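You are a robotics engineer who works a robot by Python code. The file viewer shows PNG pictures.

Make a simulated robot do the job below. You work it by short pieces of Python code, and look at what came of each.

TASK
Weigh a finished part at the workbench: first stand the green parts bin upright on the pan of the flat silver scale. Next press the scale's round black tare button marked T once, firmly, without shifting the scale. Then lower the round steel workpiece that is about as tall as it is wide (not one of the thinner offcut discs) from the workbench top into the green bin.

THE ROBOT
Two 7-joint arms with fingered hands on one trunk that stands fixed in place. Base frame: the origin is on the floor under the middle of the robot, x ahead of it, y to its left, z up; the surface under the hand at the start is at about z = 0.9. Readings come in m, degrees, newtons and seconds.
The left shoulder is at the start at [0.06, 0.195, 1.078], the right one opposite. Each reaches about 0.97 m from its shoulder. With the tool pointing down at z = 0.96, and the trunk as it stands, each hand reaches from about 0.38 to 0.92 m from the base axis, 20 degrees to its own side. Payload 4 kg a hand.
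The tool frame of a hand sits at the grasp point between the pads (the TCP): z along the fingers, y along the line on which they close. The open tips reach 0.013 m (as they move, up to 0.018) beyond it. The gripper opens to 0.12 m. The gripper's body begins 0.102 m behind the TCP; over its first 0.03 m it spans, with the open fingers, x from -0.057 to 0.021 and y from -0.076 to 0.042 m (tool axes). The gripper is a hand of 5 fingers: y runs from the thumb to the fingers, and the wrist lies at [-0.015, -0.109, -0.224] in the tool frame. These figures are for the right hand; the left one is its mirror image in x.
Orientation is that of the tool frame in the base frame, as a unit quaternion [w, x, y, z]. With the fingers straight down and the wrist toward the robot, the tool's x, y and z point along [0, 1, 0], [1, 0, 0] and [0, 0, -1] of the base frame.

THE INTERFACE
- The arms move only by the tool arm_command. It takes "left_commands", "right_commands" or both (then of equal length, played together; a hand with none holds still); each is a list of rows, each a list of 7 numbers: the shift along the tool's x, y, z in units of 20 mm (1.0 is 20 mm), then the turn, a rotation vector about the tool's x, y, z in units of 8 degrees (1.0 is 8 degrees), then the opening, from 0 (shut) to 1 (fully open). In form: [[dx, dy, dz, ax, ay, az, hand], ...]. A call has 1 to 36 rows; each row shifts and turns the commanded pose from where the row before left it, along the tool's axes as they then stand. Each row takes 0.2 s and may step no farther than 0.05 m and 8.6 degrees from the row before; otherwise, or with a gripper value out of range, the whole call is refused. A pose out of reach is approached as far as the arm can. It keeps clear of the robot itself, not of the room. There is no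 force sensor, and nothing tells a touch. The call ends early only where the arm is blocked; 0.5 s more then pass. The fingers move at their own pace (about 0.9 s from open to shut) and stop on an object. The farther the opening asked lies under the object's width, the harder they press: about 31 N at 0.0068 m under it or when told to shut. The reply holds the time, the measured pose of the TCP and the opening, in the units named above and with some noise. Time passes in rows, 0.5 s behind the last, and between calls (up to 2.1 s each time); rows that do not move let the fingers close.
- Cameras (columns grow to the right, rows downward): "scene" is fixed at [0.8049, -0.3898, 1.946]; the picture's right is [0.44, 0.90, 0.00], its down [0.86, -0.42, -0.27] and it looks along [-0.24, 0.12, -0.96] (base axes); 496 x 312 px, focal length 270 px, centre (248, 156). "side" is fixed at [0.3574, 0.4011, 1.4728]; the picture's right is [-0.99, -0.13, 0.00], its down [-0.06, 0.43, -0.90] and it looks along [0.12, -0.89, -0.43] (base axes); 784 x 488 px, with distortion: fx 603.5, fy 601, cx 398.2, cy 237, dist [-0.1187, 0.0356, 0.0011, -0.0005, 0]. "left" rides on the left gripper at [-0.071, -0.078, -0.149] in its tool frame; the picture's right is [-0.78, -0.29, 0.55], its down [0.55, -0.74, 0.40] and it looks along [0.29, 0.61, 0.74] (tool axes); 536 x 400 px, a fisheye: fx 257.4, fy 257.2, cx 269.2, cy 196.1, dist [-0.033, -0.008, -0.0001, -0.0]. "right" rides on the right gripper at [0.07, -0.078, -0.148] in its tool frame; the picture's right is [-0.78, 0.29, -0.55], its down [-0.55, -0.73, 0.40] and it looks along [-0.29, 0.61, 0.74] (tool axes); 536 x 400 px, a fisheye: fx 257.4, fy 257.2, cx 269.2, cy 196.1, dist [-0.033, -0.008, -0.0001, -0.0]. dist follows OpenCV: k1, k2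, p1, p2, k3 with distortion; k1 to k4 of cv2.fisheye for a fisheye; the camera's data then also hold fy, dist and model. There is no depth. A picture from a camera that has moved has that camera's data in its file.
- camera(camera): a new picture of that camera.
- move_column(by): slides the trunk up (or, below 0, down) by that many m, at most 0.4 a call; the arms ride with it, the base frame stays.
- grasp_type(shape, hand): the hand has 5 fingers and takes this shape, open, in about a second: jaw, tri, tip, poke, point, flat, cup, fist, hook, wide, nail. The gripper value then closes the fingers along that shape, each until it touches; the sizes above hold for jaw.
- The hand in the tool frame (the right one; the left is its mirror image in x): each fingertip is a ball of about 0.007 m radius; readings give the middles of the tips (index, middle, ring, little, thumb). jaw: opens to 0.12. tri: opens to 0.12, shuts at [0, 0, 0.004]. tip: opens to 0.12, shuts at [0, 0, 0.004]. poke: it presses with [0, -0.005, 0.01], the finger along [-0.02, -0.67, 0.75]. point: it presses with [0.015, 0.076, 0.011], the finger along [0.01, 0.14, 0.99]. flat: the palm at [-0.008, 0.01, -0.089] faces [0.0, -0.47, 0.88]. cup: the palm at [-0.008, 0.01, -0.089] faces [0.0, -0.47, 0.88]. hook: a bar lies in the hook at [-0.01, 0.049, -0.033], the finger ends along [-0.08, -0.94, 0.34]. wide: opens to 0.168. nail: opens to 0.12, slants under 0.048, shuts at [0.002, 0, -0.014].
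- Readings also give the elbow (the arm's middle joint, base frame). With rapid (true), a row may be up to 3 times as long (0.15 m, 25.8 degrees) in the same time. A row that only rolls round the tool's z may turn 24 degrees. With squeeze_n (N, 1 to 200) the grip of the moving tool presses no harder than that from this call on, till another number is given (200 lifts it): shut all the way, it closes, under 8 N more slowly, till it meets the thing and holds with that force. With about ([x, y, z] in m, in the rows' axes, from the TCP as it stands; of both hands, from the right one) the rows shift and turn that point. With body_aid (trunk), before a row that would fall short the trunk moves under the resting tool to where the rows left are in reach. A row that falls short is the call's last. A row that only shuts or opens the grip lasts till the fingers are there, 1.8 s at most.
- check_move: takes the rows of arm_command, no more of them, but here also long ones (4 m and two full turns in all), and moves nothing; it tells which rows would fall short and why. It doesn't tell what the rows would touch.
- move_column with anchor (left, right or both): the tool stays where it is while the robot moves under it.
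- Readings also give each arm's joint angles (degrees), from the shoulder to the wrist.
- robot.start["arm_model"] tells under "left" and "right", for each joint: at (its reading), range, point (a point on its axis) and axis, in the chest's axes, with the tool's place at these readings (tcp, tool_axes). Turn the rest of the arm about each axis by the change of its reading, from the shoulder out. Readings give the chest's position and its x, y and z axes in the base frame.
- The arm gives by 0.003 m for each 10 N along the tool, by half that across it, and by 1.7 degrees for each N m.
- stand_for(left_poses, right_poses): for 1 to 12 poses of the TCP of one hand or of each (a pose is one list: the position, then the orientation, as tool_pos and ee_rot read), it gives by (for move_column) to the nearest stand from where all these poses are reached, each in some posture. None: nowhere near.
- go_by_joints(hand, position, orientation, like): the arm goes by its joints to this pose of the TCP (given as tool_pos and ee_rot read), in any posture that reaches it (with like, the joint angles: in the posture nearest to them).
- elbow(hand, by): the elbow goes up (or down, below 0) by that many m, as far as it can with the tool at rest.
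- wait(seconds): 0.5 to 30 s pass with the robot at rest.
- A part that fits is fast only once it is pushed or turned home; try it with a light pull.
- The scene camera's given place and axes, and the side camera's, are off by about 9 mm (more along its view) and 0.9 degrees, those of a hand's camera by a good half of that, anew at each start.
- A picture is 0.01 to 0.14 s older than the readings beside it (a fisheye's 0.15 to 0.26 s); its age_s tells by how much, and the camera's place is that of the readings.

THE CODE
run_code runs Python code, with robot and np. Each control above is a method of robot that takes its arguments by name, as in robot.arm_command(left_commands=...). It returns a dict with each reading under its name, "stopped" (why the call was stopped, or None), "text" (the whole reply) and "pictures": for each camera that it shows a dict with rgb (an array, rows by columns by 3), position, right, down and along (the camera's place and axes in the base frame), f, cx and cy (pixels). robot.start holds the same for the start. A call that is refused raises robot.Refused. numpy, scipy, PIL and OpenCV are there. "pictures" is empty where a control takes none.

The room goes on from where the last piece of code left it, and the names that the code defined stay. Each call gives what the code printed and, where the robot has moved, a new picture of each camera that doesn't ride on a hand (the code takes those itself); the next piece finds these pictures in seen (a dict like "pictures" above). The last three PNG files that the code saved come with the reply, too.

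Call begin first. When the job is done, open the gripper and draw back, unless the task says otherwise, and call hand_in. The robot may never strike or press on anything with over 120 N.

Request:
begin()

```text
The code runs in /workdir/runs/start0.
time_s: 0.0
left_tool_pos: [0.487, -0.0487, 1.3202]
left_ee_rot: [0.0, 0.707, 0.707, 0.001]
left_grip_width: 0.1197
left_shape: jaw
left_fingertips: [[-0.0063, 0.0666, 0.0047], [0.0113, 0.0669, 0.0052], [0.0284, 0.0684, 0.0002], [0.0427, 0.0686, -0.0177], [0.0, -0.0673, 0.0017]]
left_joint angles: [-36.9, 15.1, 23.0, 84.3, -47.8, 80.2, 60.2]
left_elbow: [0.1507, 0.228, 1.4208]
right_tool_pos: [0.37, -0.5139, 1.2861]
right_ee_rot: [-0.001, 0.707, 0.707, 0.001]
right_grip_width: 0.1196
right_shape: jaw
right_fingertips: [[0.0059, 0.0668, 0.0044], [-0.0105, 0.0672, 0.0048], [-0.028, 0.0684, -0.0005], [-0.0433, 0.0697, -0.0177], [0.0002, -0.0669, 0.0017]]
right_joint angles: [2.5, -18.0, -14.1, 84.9, -9.4, 71.4, -24.6]
right_elbow: [-0.012, -0.3173, 1.4004]
trunk travel left (down, up): [-0.5, 0.09]
chest position: [0.0015, -0.0012, 1.0783]
chest axes: [[1.0, 0.0004, -0.0008], [-0.0004, 1.0, 0.0011], [0.0008, -0.0011, 1.0]]
at 0 s; pictures: scene, side
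```

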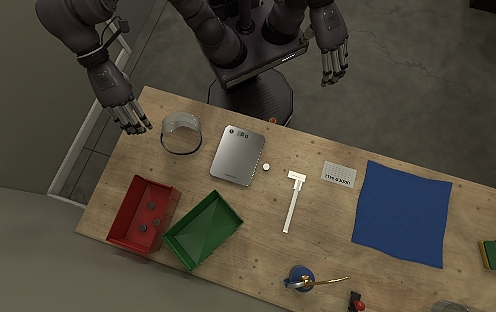

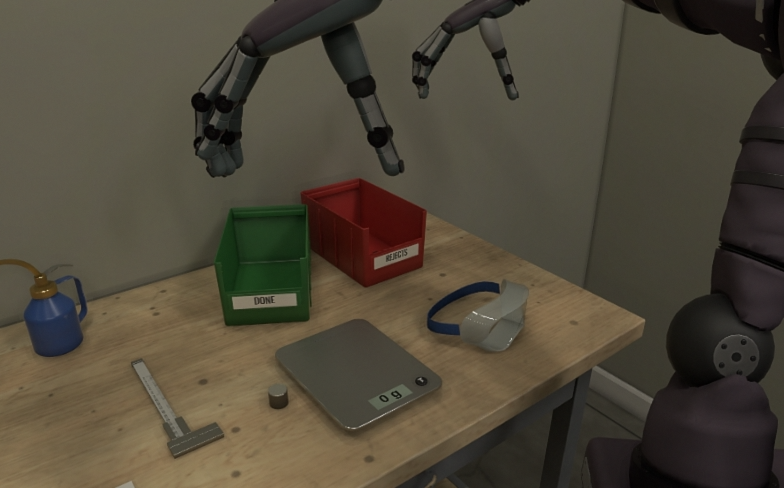

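```python
import numpy as np, cv2
from PIL import Image
print(robot.start.keys())
print(robot.start['arm_model'])
P={}
for c in ['scene','side','left','right']:
    r=robot.camera(camera=c)
    p=r['pictures'][c]; P[c]=p
    print(c,{k:v for k,v in p.items() if k!='rgb'})
def save(name,img,s=1,box=None):
    im=Image.fromarray(img)
    if box: im=im.crop(box)
    im=im.resize((int(im.width*s),int(im.height*s)),Image.BICUBIC); im.save(name)
save('scene.png',P['scene']['rgb'],4,(90,80,370,312))
save('left.png',P['left']['rgb'],2)
save('right.png',P['right']['rgb'],2)
```

```text
dict_keys(['stopped', 'text', 'time_s', 'left_tool_pos', 'left_ee_rot', 'left_grip_width', 'left_shape', 'left_fingertips', 'left_joint angles', 'left_elbow', 'right_tool_pos', 'right_ee_rot', 'right_grip_width', 'right_shape', 'right_fingertips', 'right_joint angles', 'right_elbow', 'trunk travel left (down, up)', 'chest position', 'chest axes', 'pictures', 'arm_model'])
{'left': {'at': [-36.93, 15.06, 22.99, 84.34, -47.79, 80.23, 60.15], 'range': [[-129.0, 129.0], [-84.0, 118.0], [-147.0, 147.0], [2.0, 147.0], [-164.0, 164.0], [-115.0, 115.0], [-172.0, 172.0]], 'point': [[0.0593, 0.1387, -0.1559], [0.0592, 0.1958, 0.0001], [0.081, 0.2154, 0.1016], [0.15, 0.2281, 0.3411], [0.2119, 0.1416, 0.3951], [0.3756, -0.0315, 0.4677], [0.4178, -0.0316, 0.4119]], 'axis': [[-0.0007, 0.3439, 0.939], [0.6011, 0.7506, -0.2745], [-0.207, -0.1855, -0.9606], [0.8548, 0.4433, -0.2698], [-0.494, 0.8544, -0.1613], [0.6921, 0.4987, 0.5219], [-0.6025, 0.0009, 0.7981]], 'slides': [False, False, False, False, False, False, False], 'tcp': [0.4844, -0.0468, 0.2442], 'tool_axes': [[-0.0003, 1.0, -0.0014], [1.0, 0.0003, 0.0009], [0.0009, -0.0014, -1.0]]}, 'right': {'at': [2.52, -17.98, -14.06, 84.91, -9.35, 71.36, -24.65], 'range':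 [[-129.0, 129.0], [-84.0, 118.0], [-147.0, 147.0], [2.0, 147.0], [-164.0, 164.0], [-115.0, 115.0], [-172.0, 172.0]], 'point': [[0.0593, -0.1366, -0.1556], [0.0592, -0.1935, 0.0005], [0.0265, -0.2265, 0.0955], [-0.0154, -0.3174, 0.324], [0.0695, -0.3726, 0.387], [0.2596, -0.5266, 0.4343], [0.3018, -0.5266, 0.3784]], 'axis': [[0.0007, 0.3419, -0.9398], [0.0438, 0.9388, 0.3416], [-0.3091, -0.3124, 0.8983], [0.2733, 0.8755, 0.3985], [0.8799, -0.3949, 0.2642], [0.3328, 0.9091, 0.2505], [0.6025, -0.0007, -0.7981]], 'slides': [False, False, False, False, False, False, False], 'tcp': [0.3684, -0.5118, 0.2107], 'tool_axes': [[0.0, 1.0, -0.0009], [1.0, 0.0, 0.0009], [0.0009, -0.0009, -1.0]]}}
scene {'position': array([ 0.8049, -0.3898,  1.946 ]), 'right': array([0.4398, 0.8981, 0.    ]), 'down': array([ 0.8648, -0.4235, -0.2698]), 'along': array([-0.2423,  0.1187, -0.9629]), 'f': 269.7, 'cx': 248.0, 'cy': 156.0, 'age_s': 0.099}
side {'position': array([0.3574, 0.4011, 1.4728]), 'right': array([-0.9911, -0.1328,  0.    ]), 'down': array([-0.0573,  0.4275, -0.9022]), 'along': array([ 0.1198, -0.8942, -0.4313]), 'f': 603.5, 'cx': 398.2, 'cy': 237.0, 'fy': 601.0, 'dist': array([-0.1187,  0.0356,  0.0011, -0.0005,  0.    ]), 'model': 'radial', 'age_s': 0.108}
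left {'position': array([ 0.4084, -0.12  ,  1.4705]), 'right': array([-0.2909, -0.7846, -0.5475]), 'down': array([-0.7351,  0.5496, -0.397 ]), 'along': array([ 0.6124,  0.2869, -0.7367]), 'f': 257.4, 'cx': 269.2, 'cy': 196.1, 'fy': 257.2, 'dist': array([-0.033 , -0.008 , -0.0001, -0.    ]), 'model': 'fisheye', 'age_s': 0.172}
right {'position': array([ 0.2923, -0.4438,  1.4343]), 'right': array([ 0.293 , -0.784 ,  0.5472]), 'down': array([-0.7338, -0.5512, -0.3971]), 'along': array([ 0.613 , -0.2853, -0.7368]), 'f': 257.4, 'cx': 269.2, 'cy': 196.1, 'fy': 257.2, 'dist': array([-0.033 , -0.008 , -0.0001, -0.    ]), 'model': 'fisheye', 'age_s': 0.219}
at 0 s; pictures: scene.png, left.png, right.png
```

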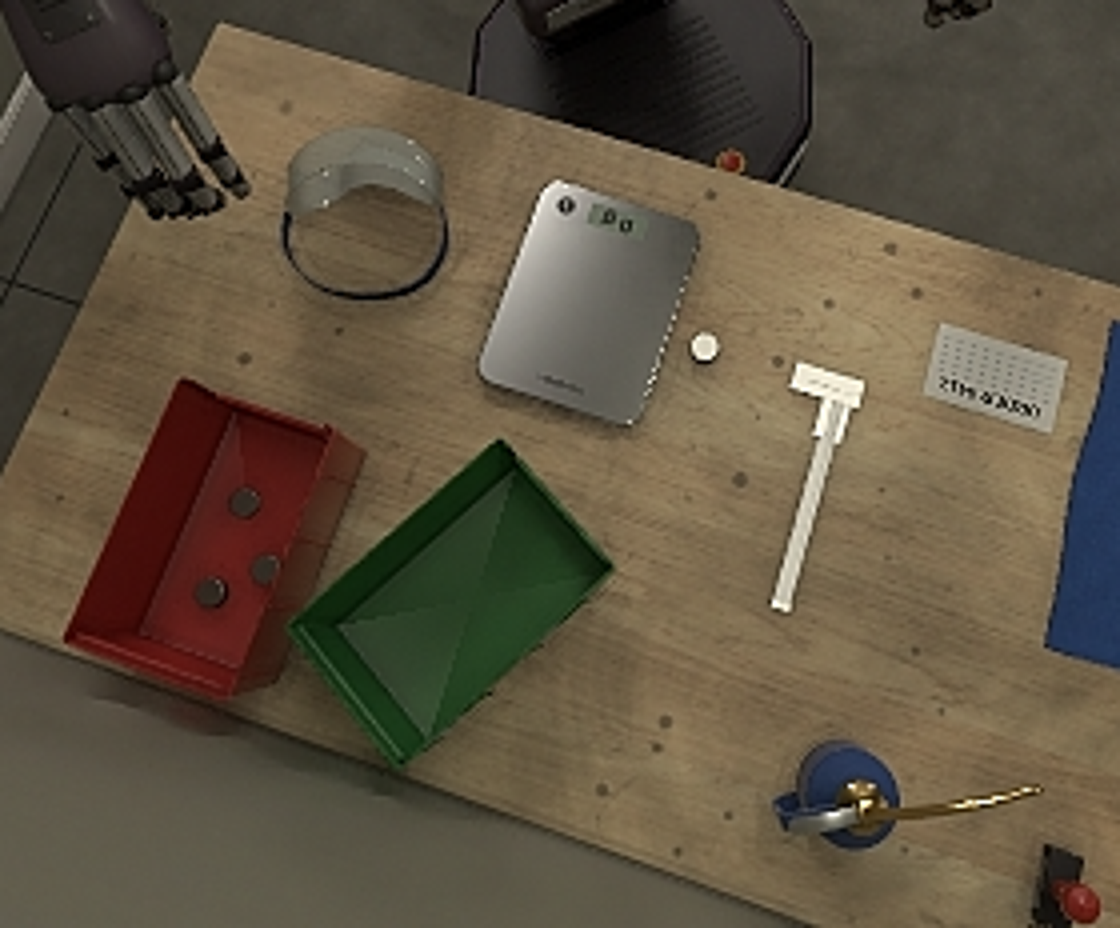

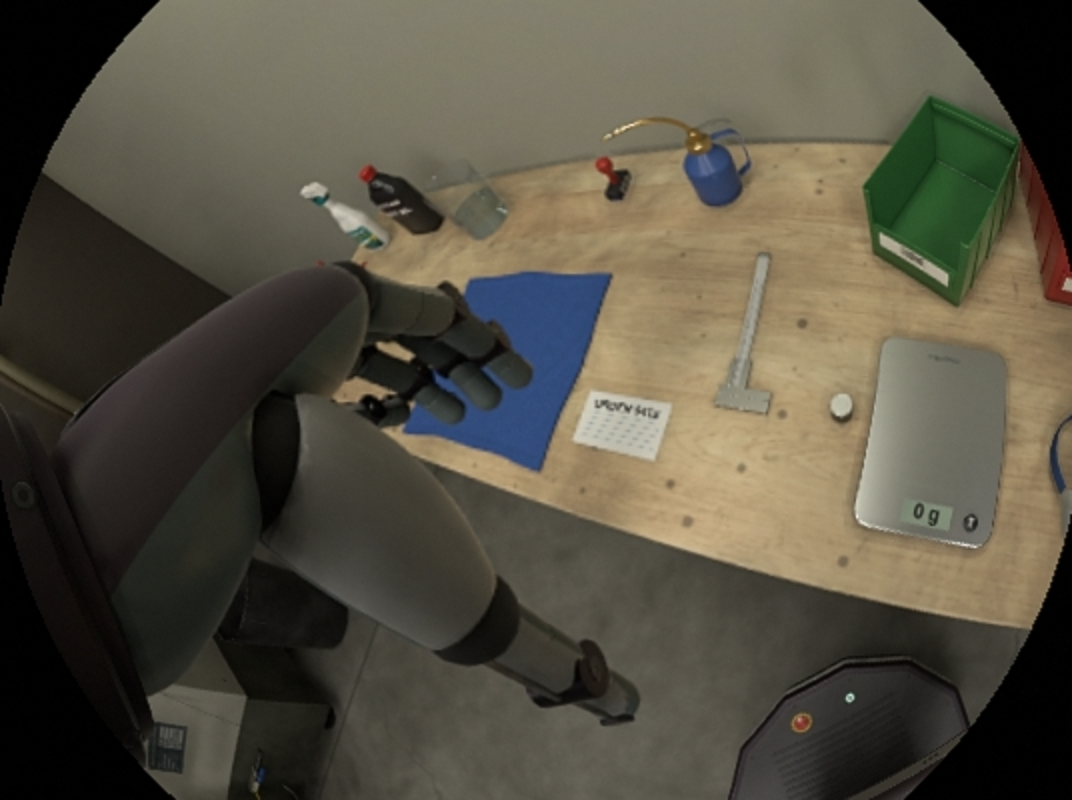

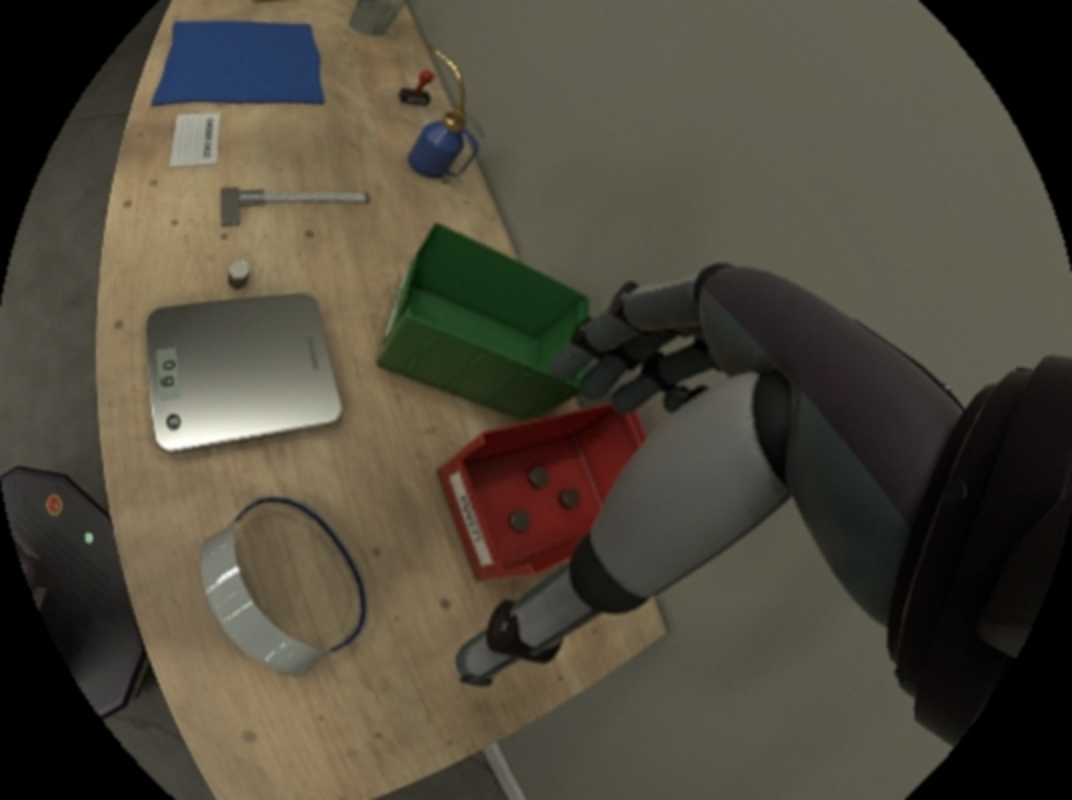

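```python
from scipy.spatial.transform import Rotation as Rot
def ray(p,u,v):
    fx=p['f']; fy=p.get('fy',fx); K=np.array([[fx,0,p['cx']],[0,fy,p['cy']],[0,0,1.]])
    pt=np.array([[[u,v]]],float)
    m=p.get('model')
    if m=='fisheye':
        x=(u-p['cx'])/fx;y=(v-p['cy'])/fy; td=np.hypot(x,y); k=p['dist']; t=td
        for _ in range(30):
            t=td/(1+k[0]*t**2+k[1]*t**4+k[2]*t**6+k[3]*t**8)
        s=np.sin(t)/max(td,1e-9); d=np.array([x*s,y*s,np.cos(t)])
    elif m=='radial':
        x,y=cv2.undistortPoints(pt,K,np.array(p['dist']))[0,0]; d=np.array([x,y,1])
    else: d=np.array([(u-p['cx'])/fx,(v-p['cy'])/fy,1])
    w=d[0]*np.array(p['right'])+d[1]*np.array(p['down'])+d[2]*np.array(p['along'])
    return np.array(p['position']),w/np.linalg.norm(w)
def proj(p,X):
    X=np.atleast_2d(X)-p['position']
    x=X@p['right'];y=X@p['down'];z=X@p['along']
    fx=p['f']; fy=p.get('fy',fx); m=p.get('model')
    if m=='fisheye':
        r=np.hypot(x,y); t=np.arctan2(r,z);k=p['dist']; td=t*(1+k[0]*t**2+k[1]*t**4+k[2]*t**6+k[3]*t**8)
        a=x/r*td;b=y/r*td
    elif m=='radial':
        a=x/z;b=y/z;r2=a*a+b*b;k=p['dist'];c=1+k[0]*r2+k[1]*r2**2+k[4]*r2**3
        a,b=a*c+2*k[2]*a*b+k[3]*(r2+2*a*a), b*c+k[2]*(r2+2*b*b)+2*k[3]*a*b
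    else: a=x/z;b=y/z
    return np.stack([fx*a+p['cx'],fy*b+p['cy']],1)
def onz(p,u,v,z):
    o,d=ray(p,u,v); return o+d*(z-o[2])/d[2]
def tri(obs):
    A=np.zeros((3,3));b=np.zeros(3);R=[]
    for p,u,v in obs:
        o,d=ray(p,u,v);M=np.eye(3)-np.outer(d,d);A+=M;b+=M@o;R.append((o,M))
    X=np.linalg.solve(A,b)
    return X,[round(float(np.linalg.norm(M@(X-o))),4) for o,M in R]
from PIL import ImageDraw
def zoom(name,p,box,s,step=10,pts=None,gain=1.0):
    img=np.clip(p['rgb'].astype(float)*gain,0,255).astype(np.uint8)
    im=Image.fromarray(img).crop(box); im=im.resize((im.width*s,im.height*s),Image.BICUBIC)
    d=ImageDraw.Draw(im)
    for u in range((box[0]//step+1)*step,box[2],step):
        x=(u-box[0]+.5)*s; d.line([x,0,x,8],fill=(255,255,0)); 
        if (u//step)%2==0: d.text((x+2,8),str(u),fill=(255,255,0))
    for v in range((box[1]//step+1)*step,box[3],step):
        y=(v-box[1]+.5)*s; d.line([0,y,8,y],fill=(255,255,0)); 
        if (v//step)%2==0: d.text((10,y-4),str(v),fill=(255,255,0))
    if pts is not None:
        for q in proj(p,np.array(pts)):
            x=(q[0]-box[0]+.5)*s;y=(q[1]-box[1]+.5)*s; d.ellipse([x-2,y-2,x+2,y+2],fill=(255,0,255))
    im.save(name)
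np.set_printoptions(precision=4,suppress=True)
zoom('a.png',P['side'],(200,180,460,440),4,gain=1.5)
zoom('b.png',P['left'],(380,30,536,290),5,gain=1.2)
zoom('c.png',P['right'],(60,100,320,240),5,gain=1.3)
```

```text
at 0 s; pictures: a.png, b.png, c.png
```

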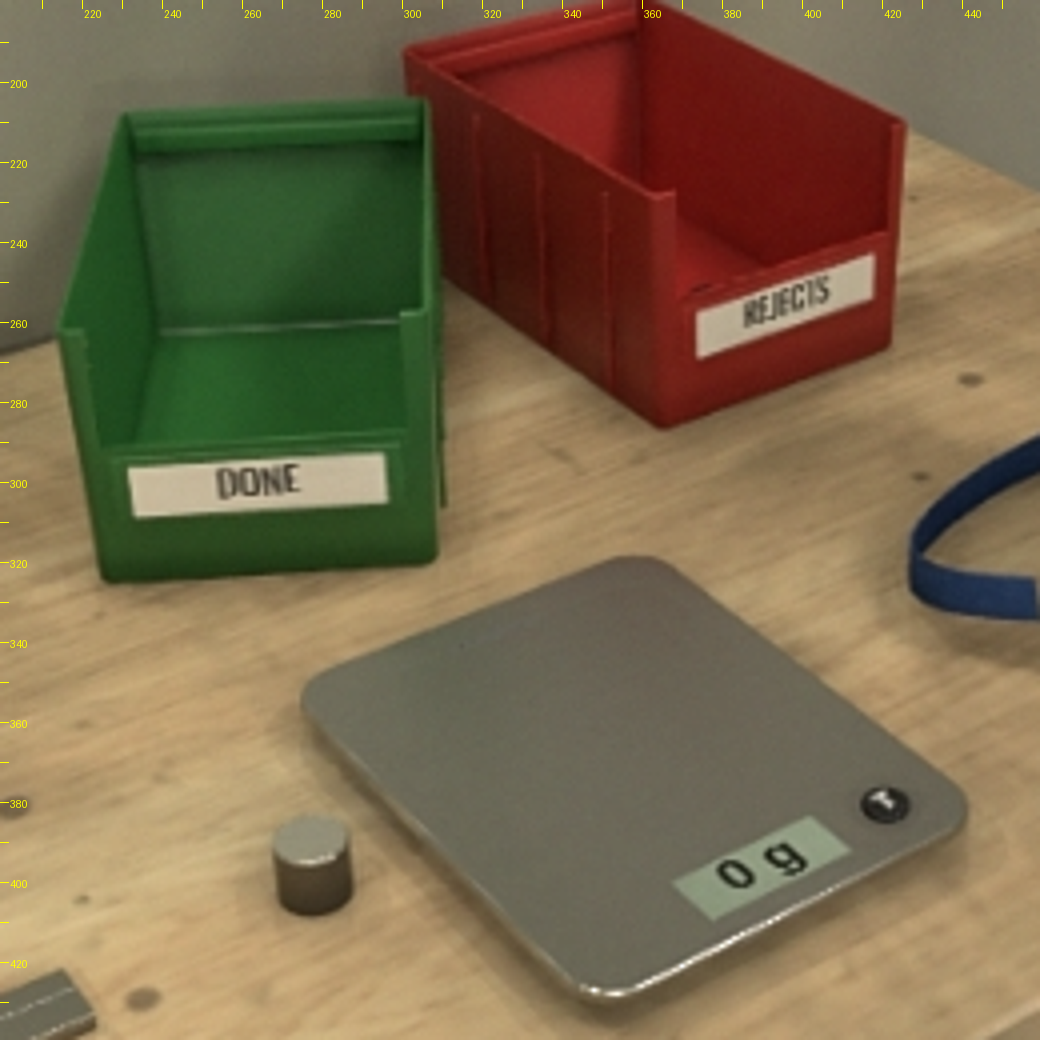

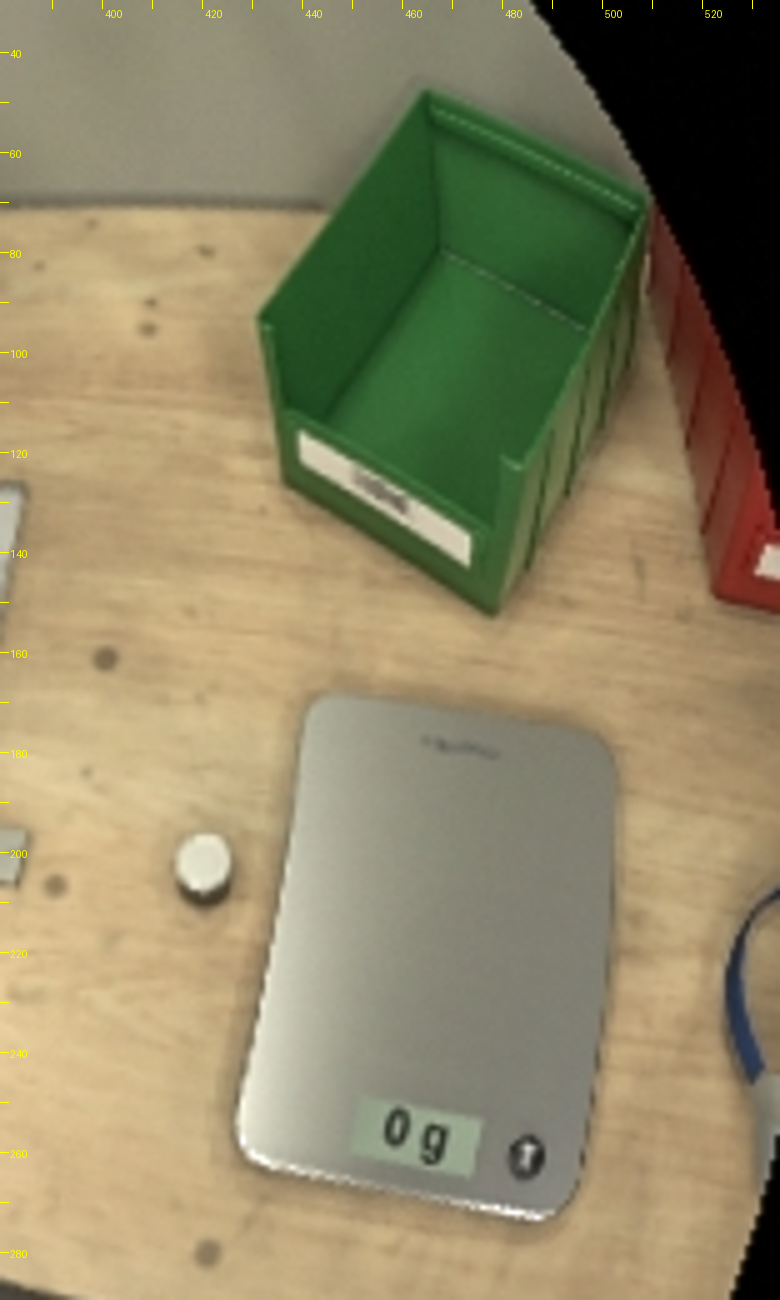

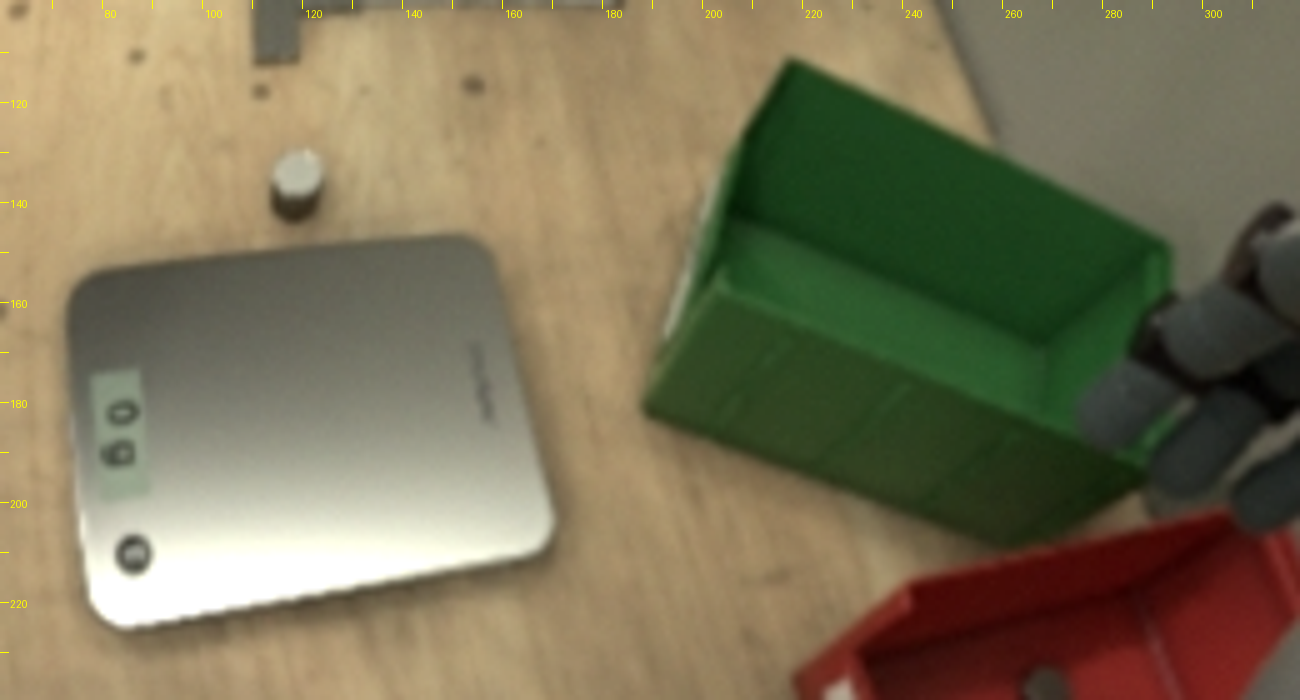

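```python
def Z(p,box,s): return lambda x,y:(p,box[0]+x/s-.5,box[1]+y/s-.5)
S=Z(P['side'],(200,180),4);L=Z(P['left'],(380,30),5);R=Z(P['right'],(60,100),5);C=Z(P['scene'],(90,80),4)
F={
'T':[S(884,801),L(526,1156),R(133,554),C(566,205)],
'wp_top':[S(311,839),L(204,862),R(298,174),C(705,347)],
'bin_FL_top':[S(61,329),L(259,318),R(792,58),C(613,567)],
'bin_FR_top':[S(424,311),L(522,465),R(722,280),C(501,439)],
'bin_BL_top':[S(123,114),L(425,90),R(1172,245),C(401,768)],
'bin_BR_top':[S(428,99),L(650,194),C(288,628)],
'bin_FR_bot':[S(437,561),L(497,616),R(643,410)],
'bin_FL_bot':[S(103,582),L(284,483)],
'knot1':[S(143,998),L(55,885),R(261,92),C(777,361)],
'knot2':[L(105,658),R(473,85),C(740,480)],
'disp_a':[S(673,883),L(361,1097),R(139,368)],
'disp_b':[S(811,816),L(482,1119),R(150,494)],
'disp_c':[S(851,849),L(473,1178),R(100,500)],
'disp_d':[S(714,921),L(351,1154),R(90,375)],
}
for k,o in F.items(): print(k,*tri(o))
```

```text
T [ 0.4147 -0.2847  0.9155] [0.0024, 0.0099, 0.0052, 0.008]
wp_top [ 0.6105 -0.2286  0.9201] [0.0023, 0.008, 0.0038, 0.0101]
bin_FL_top [ 0.7612 -0.4004  1.0223] [0.0012, 0.0103, 0.0019, 0.0113]
bin_FR_top [ 0.6212 -0.4381  1.0225] [0.0007, 0.0115, 0.0018, 0.0105]
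bin_BL_top [ 0.8233 -0.6198  1.0217] [0.0008, 0.0142, 0.0016, 0.014]
bin_BR_top [ 0.6821 -0.6618  1.0211] [0.0007, 0.015, 0.0148]
bin_FR_bot [ 0.6215 -0.4433  0.9013] [0.0053, 0.0089, 0.005]
bin_FL_bot [ 0.7641 -0.4168  0.8877] [0.0051, 0.0051]
knot1 [ 0.652  -0.167   0.8969] [0.0025, 0.0066, 0.0041, 0.0096]
knot2 [ 0.7385 -0.2549  0.894 ] [0.0088, 0.0022, 0.0107]
disp_a [ 0.4817 -0.236   0.9129] [0.0035, 0.0073, 0.0042]
disp_b [ 0.4391 -0.2781  0.9135] [0.0035, 0.0075, 0.0045]
disp_c [ 0.4221 -0.2611  0.9146] [0.0042, 0.0088, 0.005]
disp_d [ 0.4642 -0.2191  0.913 ] [0.0038, 0.0078, 0.0043]
at 0 s; pictures: none, as the robot has not moved
```

```python
def q2R(q): return Rot.from_quat([q[1],q[2],q[3],q[0]]).as_matrix()
def R2q(R): q=Rot.from_matrix(R).as_quat(); return [q[3],q[0],q[1],q[2]]
R0=np.array([[0,1,0],[1,0,0],[0,0,-1.]])
def Rz(d): return Rot.from_euler('z',d,degrees=True).as_matrix()
def Rdown(yaw,pitch=0,roll=0): # pitch about tool x, roll about tool y
    return Rz(yaw)@R0@Rot.from_euler('x',pitch,degrees=True).as_matrix()@Rot.from_euler('y',roll,degrees=True).as_matrix()
ST=dict(robot.start)
GR={'left':1.0,'right':1.0}
def upd(r):
    for k,v in r.items():
        if k not in('pictures',): ST[k]=v
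    return r
def pose(h): return np.array(ST[h+'_tool_pos']),q2R(ST[h+'_ee_rot'])
def rows_to(p0,Ra,p1,Rb,g0,g1,step=0.03,astep=6):
    rv=Rot.from_matrix(Ra.T@Rb).as_rotvec()
    n=int(max(1,np.ceil(np.linalg.norm(p1-p0)/step),np.ceil(np.degrees(np.linalg.norm(rv))/astep)))
    rows=[];Rc=Ra.copy()
    for i in range(n):
        d=Rc.T@((p1-p0)/n)/0.02; a=np.degrees(rv/n)/8
        rows.append([*map(float,d),*map(float,a),float(g0+(g1-g0)*(i+1)/n)])
        Rc=Rc@Rot.from_rotvec(rv/n).as_matrix()
    return rows
def plan(h,wps,g=None,step=0.03,astep=6):
    p,Rc=pose(h);rows=[];g=GR[h] if g is None else g
    for p1,R1 in wps:
        p1=np.array(p1,float); R1=Rc if R1 is None else R1
        rows+=rows_to(p,Rc,p1,R1,g,g,step,astep);p,Rc=p1,R1
    return rows
def show(h):
    p,Rc=pose(h); e=Rot.from_matrix(Rc@R0.T).as_euler('ZYX',degrees=True)
    print(h,'pos',p,'ypr',e.round(1),'w',ST[h+'_grip_width'],'elb',ST[h+'_elbow'],'j',ST[h+'_joint angles'],'t',ST['time_s'])
def move(h,wps,g=None,step=0.03,astep=6,**kw):
    rows=plan(h,wps,g,step,astep)
    if g is not None: GR[h]=g
    for i in range(0,len(rows),36):
        r=upd(robot.arm_command(**{h+'_commands':rows[i:i+36]},**kw))
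        if r['stopped']: print('STOPPED',r['stopped']); break
    show(h); return r
def check(h,wps,g=None):
    rows=plan(h,wps,g,0.045,8); r=robot.check_move(**{h+'_commands':rows}); print(r['text']); return r
VIEWS=[]
def snap(c):
    r=upd(robot.camera(camera=c)); p=r['pictures'][c]; p['cam']=c; VIEWS.append(p); return p
for c in P: P[c]['cam']=c; VIEWS.append(P[c])
check('right',[((0.45,-0.45,1.2),Rdown(0))])
check('right',[((0.72,-0.53,1.2),Rdown(15.5)),((0.72,-0.53,0.99),Rdown(15.5))])
check('right',[((0.55,-0.34,1.1),Rdown(45)),((0.55,-0.34,1.0),Rdown(45))])
check('right',[((0.55,-0.34,1.1),Rdown(-45)),((0.55,-0.34,1.0),Rdown(-45))])
```

```text
every row is in reach
right fingertips at the last pose, as now bent (base frame): [[0.517, -0.444, 1.196], [0.517, -0.461, 1.196], [0.518, -0.478, 1.201], [0.519, -0.492, 1.219], [0.383, -0.45, 1.199]]
right hand would fall short: row 8, 9 (row 8: the arm is stretched; short by 0.028 m and 1.0 degrees; another posture of the arm reaches the last pose; with body_aid the robot looks for a place from which the rows are in reach)
right fingertips at the last pose, as now bent (base frame): [[0.783, -0.507, 0.986], [0.787, -0.523, 0.986], [0.793, -0.539, 0.991], [0.798, -0.553, 1.009], [0.655, -0.548, 0.989]]
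every row is in reach
right fingertips at the last pose, as now bent (base frame): [[0.593, -0.288, 0.996], [0.605, -0.3, 0.996], [0.617, -0.312, 1.001], [0.629, -0.322, 1.019], [0.502, -0.387, 0.999]]
every row is in reach
right fingertips at the last pose, as now bent (base frame): [[0.601, -0.383, 0.996], [0.589, -0.395, 0.996], [0.578, -0.408, 1.001], [0.568, -0.419, 1.019], [0.502, -0.293, 0.999]]
at 0 s; pictures: scene, side
```

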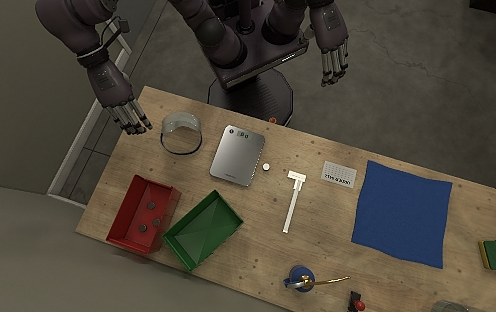

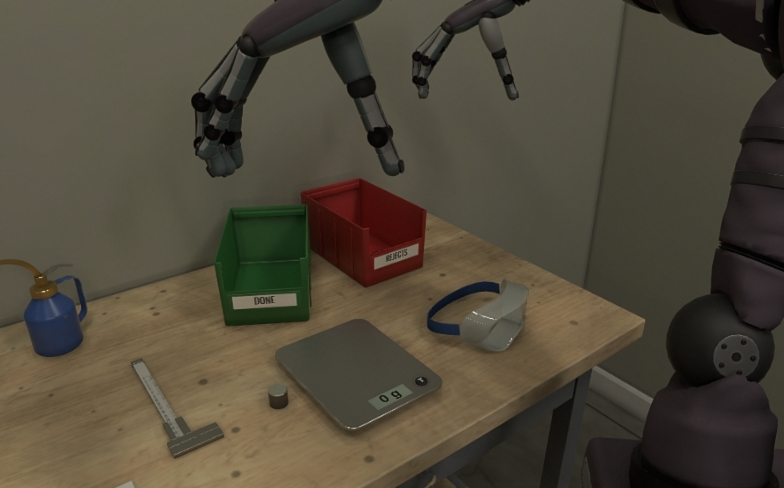

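```python
move('right',[((0.45,-0.45,1.15),Rdown(0))]); v1=snap('right')
move('right',[((0.56,-0.50,1.15),Rdown(-20))]); v2=snap('right')
move('right',[((0.42,-0.40,1.10),Rdown(-45))]); v3=snap('right')
for i,v in enumerate([v1,v2,v3]): zoom(f'v{i}.png',v,(0,0,400,400),3,20,gain=1.3)
```

```text
right pos [ 0.4496 -0.451   1.1515] ypr [0.  0.2 0.2] w 0.1197 elb [0.0086, -0.3166, 1.4113] j [5.1, -14.2, -9.4, 108.2, -12.0, 45.4, -16.5] t 2.5
right pos [ 0.559  -0.5     1.1502] ypr [-19.8  -0.1  -0.1] w 0.1197 elb [0.1179, -0.3244, 1.4044] j [8.8, 3.6, -6.2, 93.1, -26.7, 42.0, 11.7] t 4.1
right pos [ 0.4209 -0.3986  1.1007] ypr [-45.3  -0.4   0.2] w 0.1197 elb [-0.0231, -0.2934, 1.4053] j [10.3, -20.4, 6.3, 135.6, -60.2, 45.7, 73.8] t 5.8
at 6 s; pictures: scene, side, v0.png, v1.png, v2.png
```

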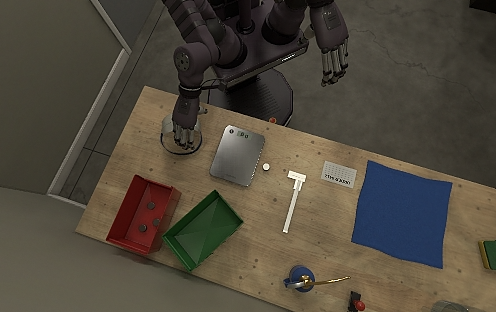

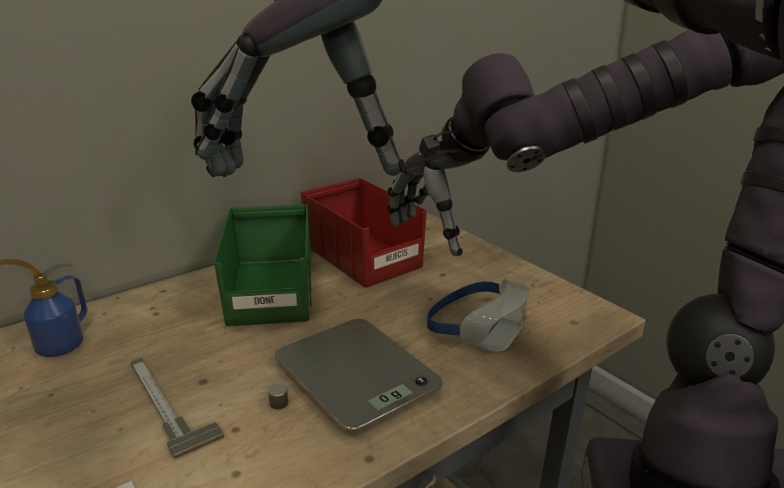

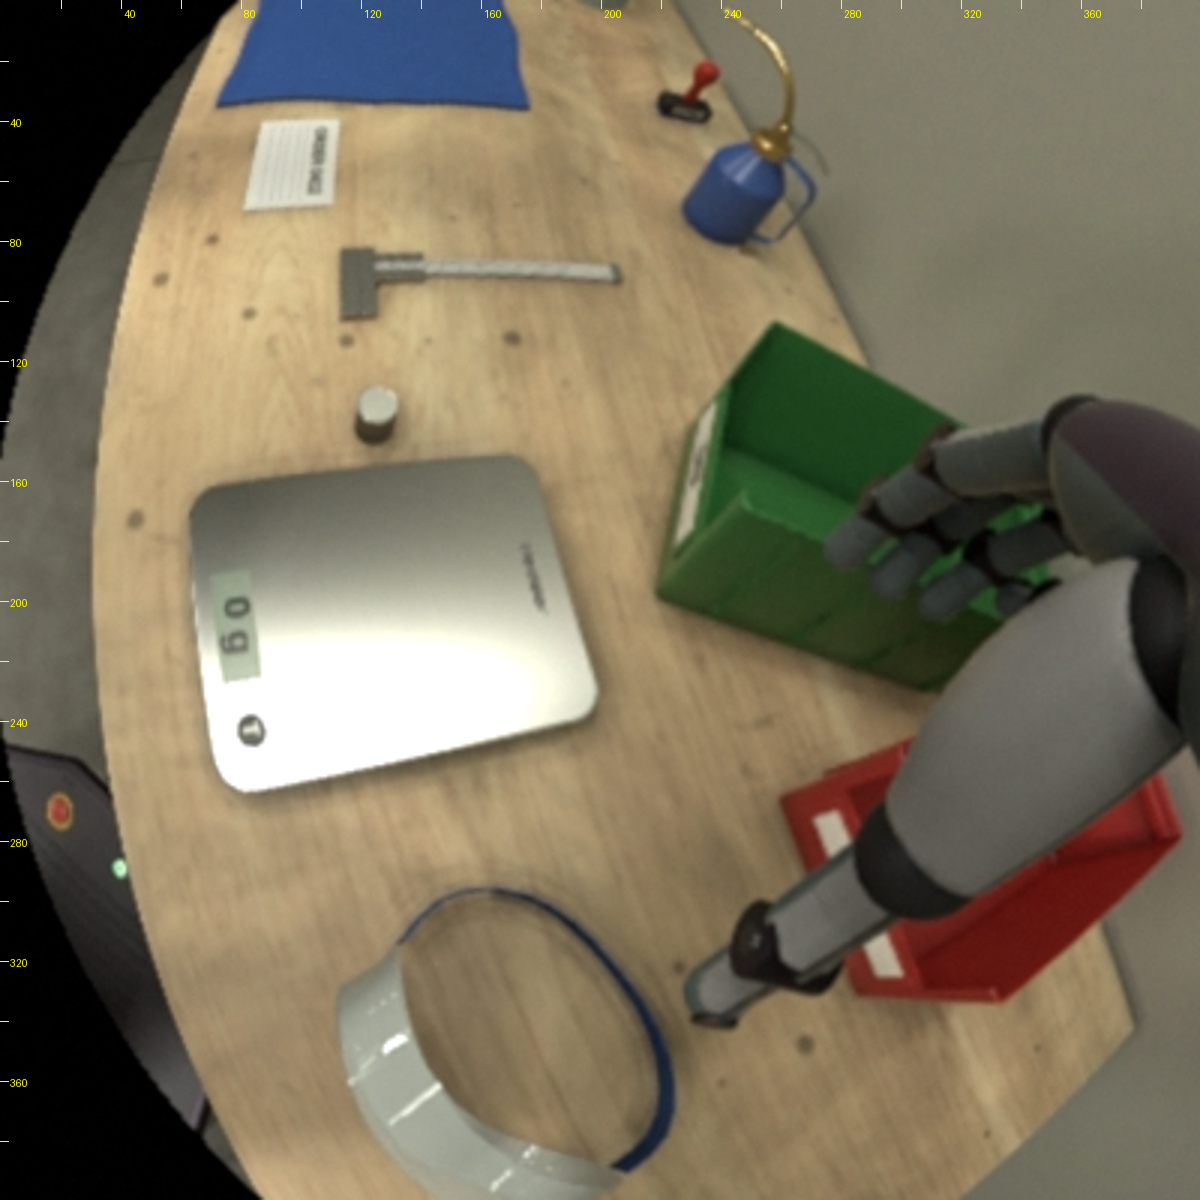

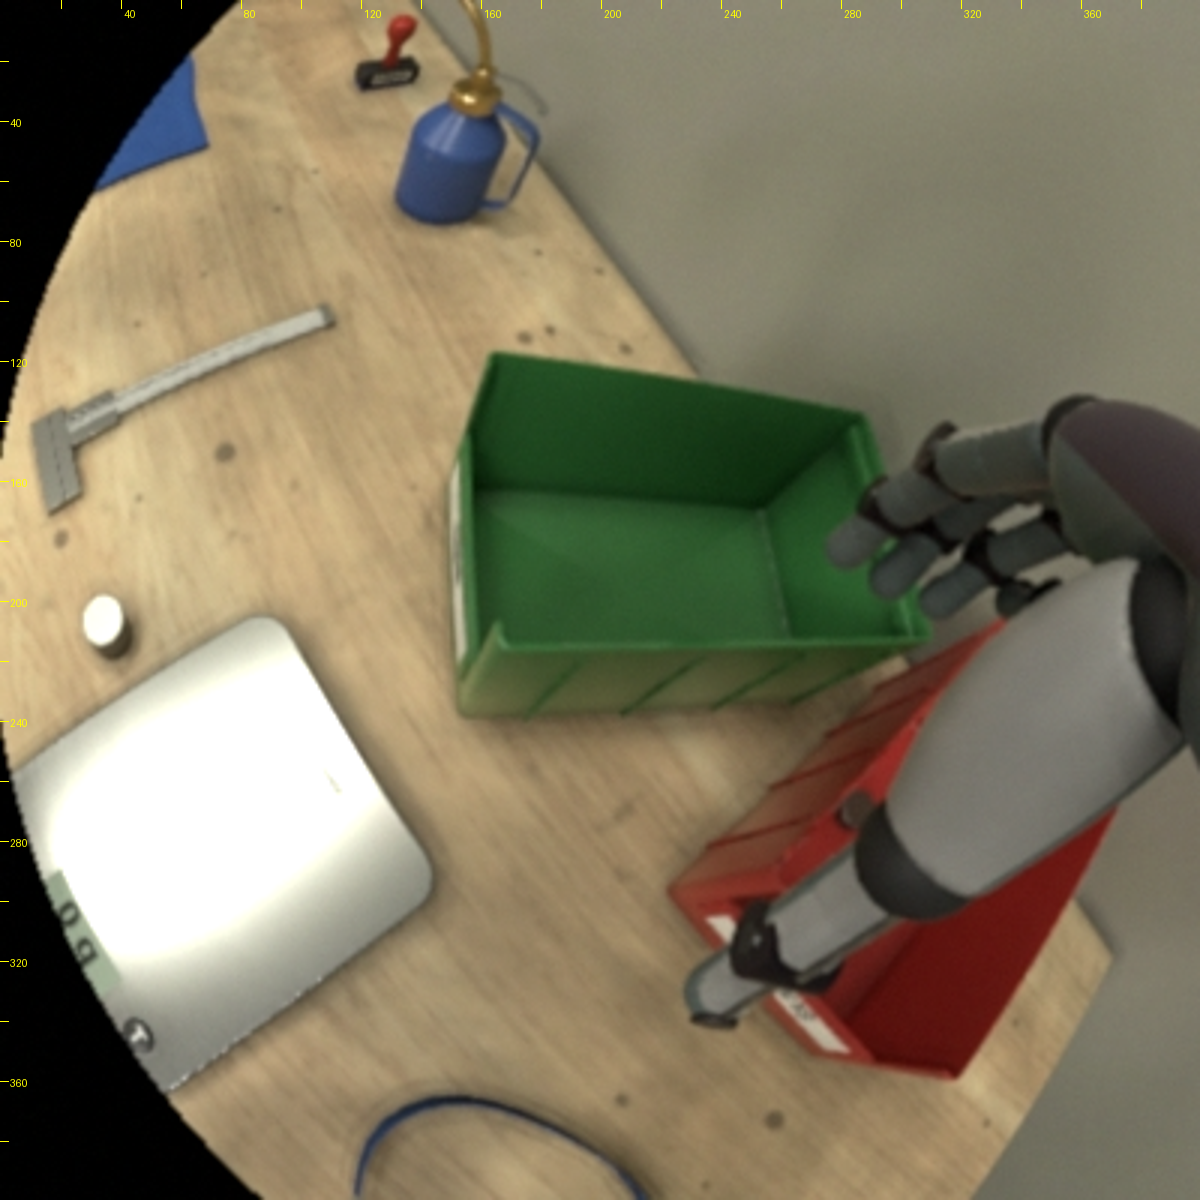

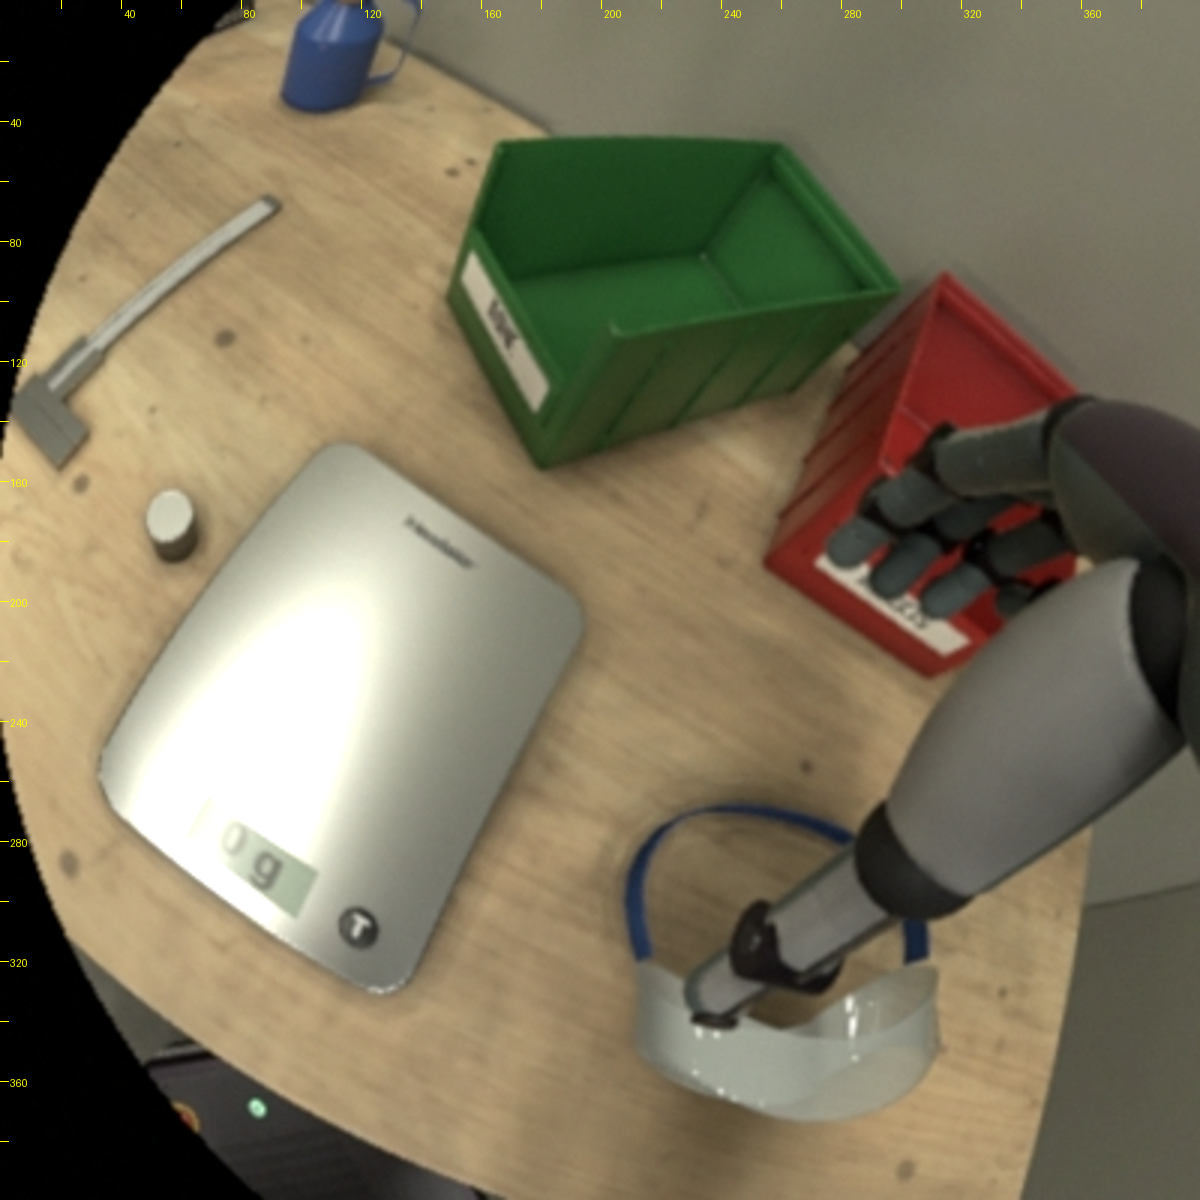

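```python
move('right',[((0.46,-0.46,1.15),Rdown(0)),((0.48,-0.48,1.12),Rdown(45))]); v4=snap('right')
move('right',[((0.66,-0.56,1.14),Rdown(15))]); v5=snap('right')
for i,v in enumerate([v4,v5]): zoom(f'v{i}.png',v,(0,0,400,400),3,20,gain=1.3)
```

```text
right pos [ 0.482  -0.48    1.1187] ypr [45.4  0.2  0.2] w 0.1197 elb [0.164, -0.3146, 1.3949] j [-14.0, 12.6, -51.9, 78.1, 30.9, 78.5, -87.8] t 9.4
right pos [ 0.6568 -0.5607  1.1395] ypr [14.8  0.1  0.2] w 0.1197 elb [0.313, -0.3552, 1.263] j [13.9, 44.7, -42.3, 22.5, 43.0, 82.1, -50.1] t 11.3
at 11 s; pictures: scene, side, v0.png, v1.png
```

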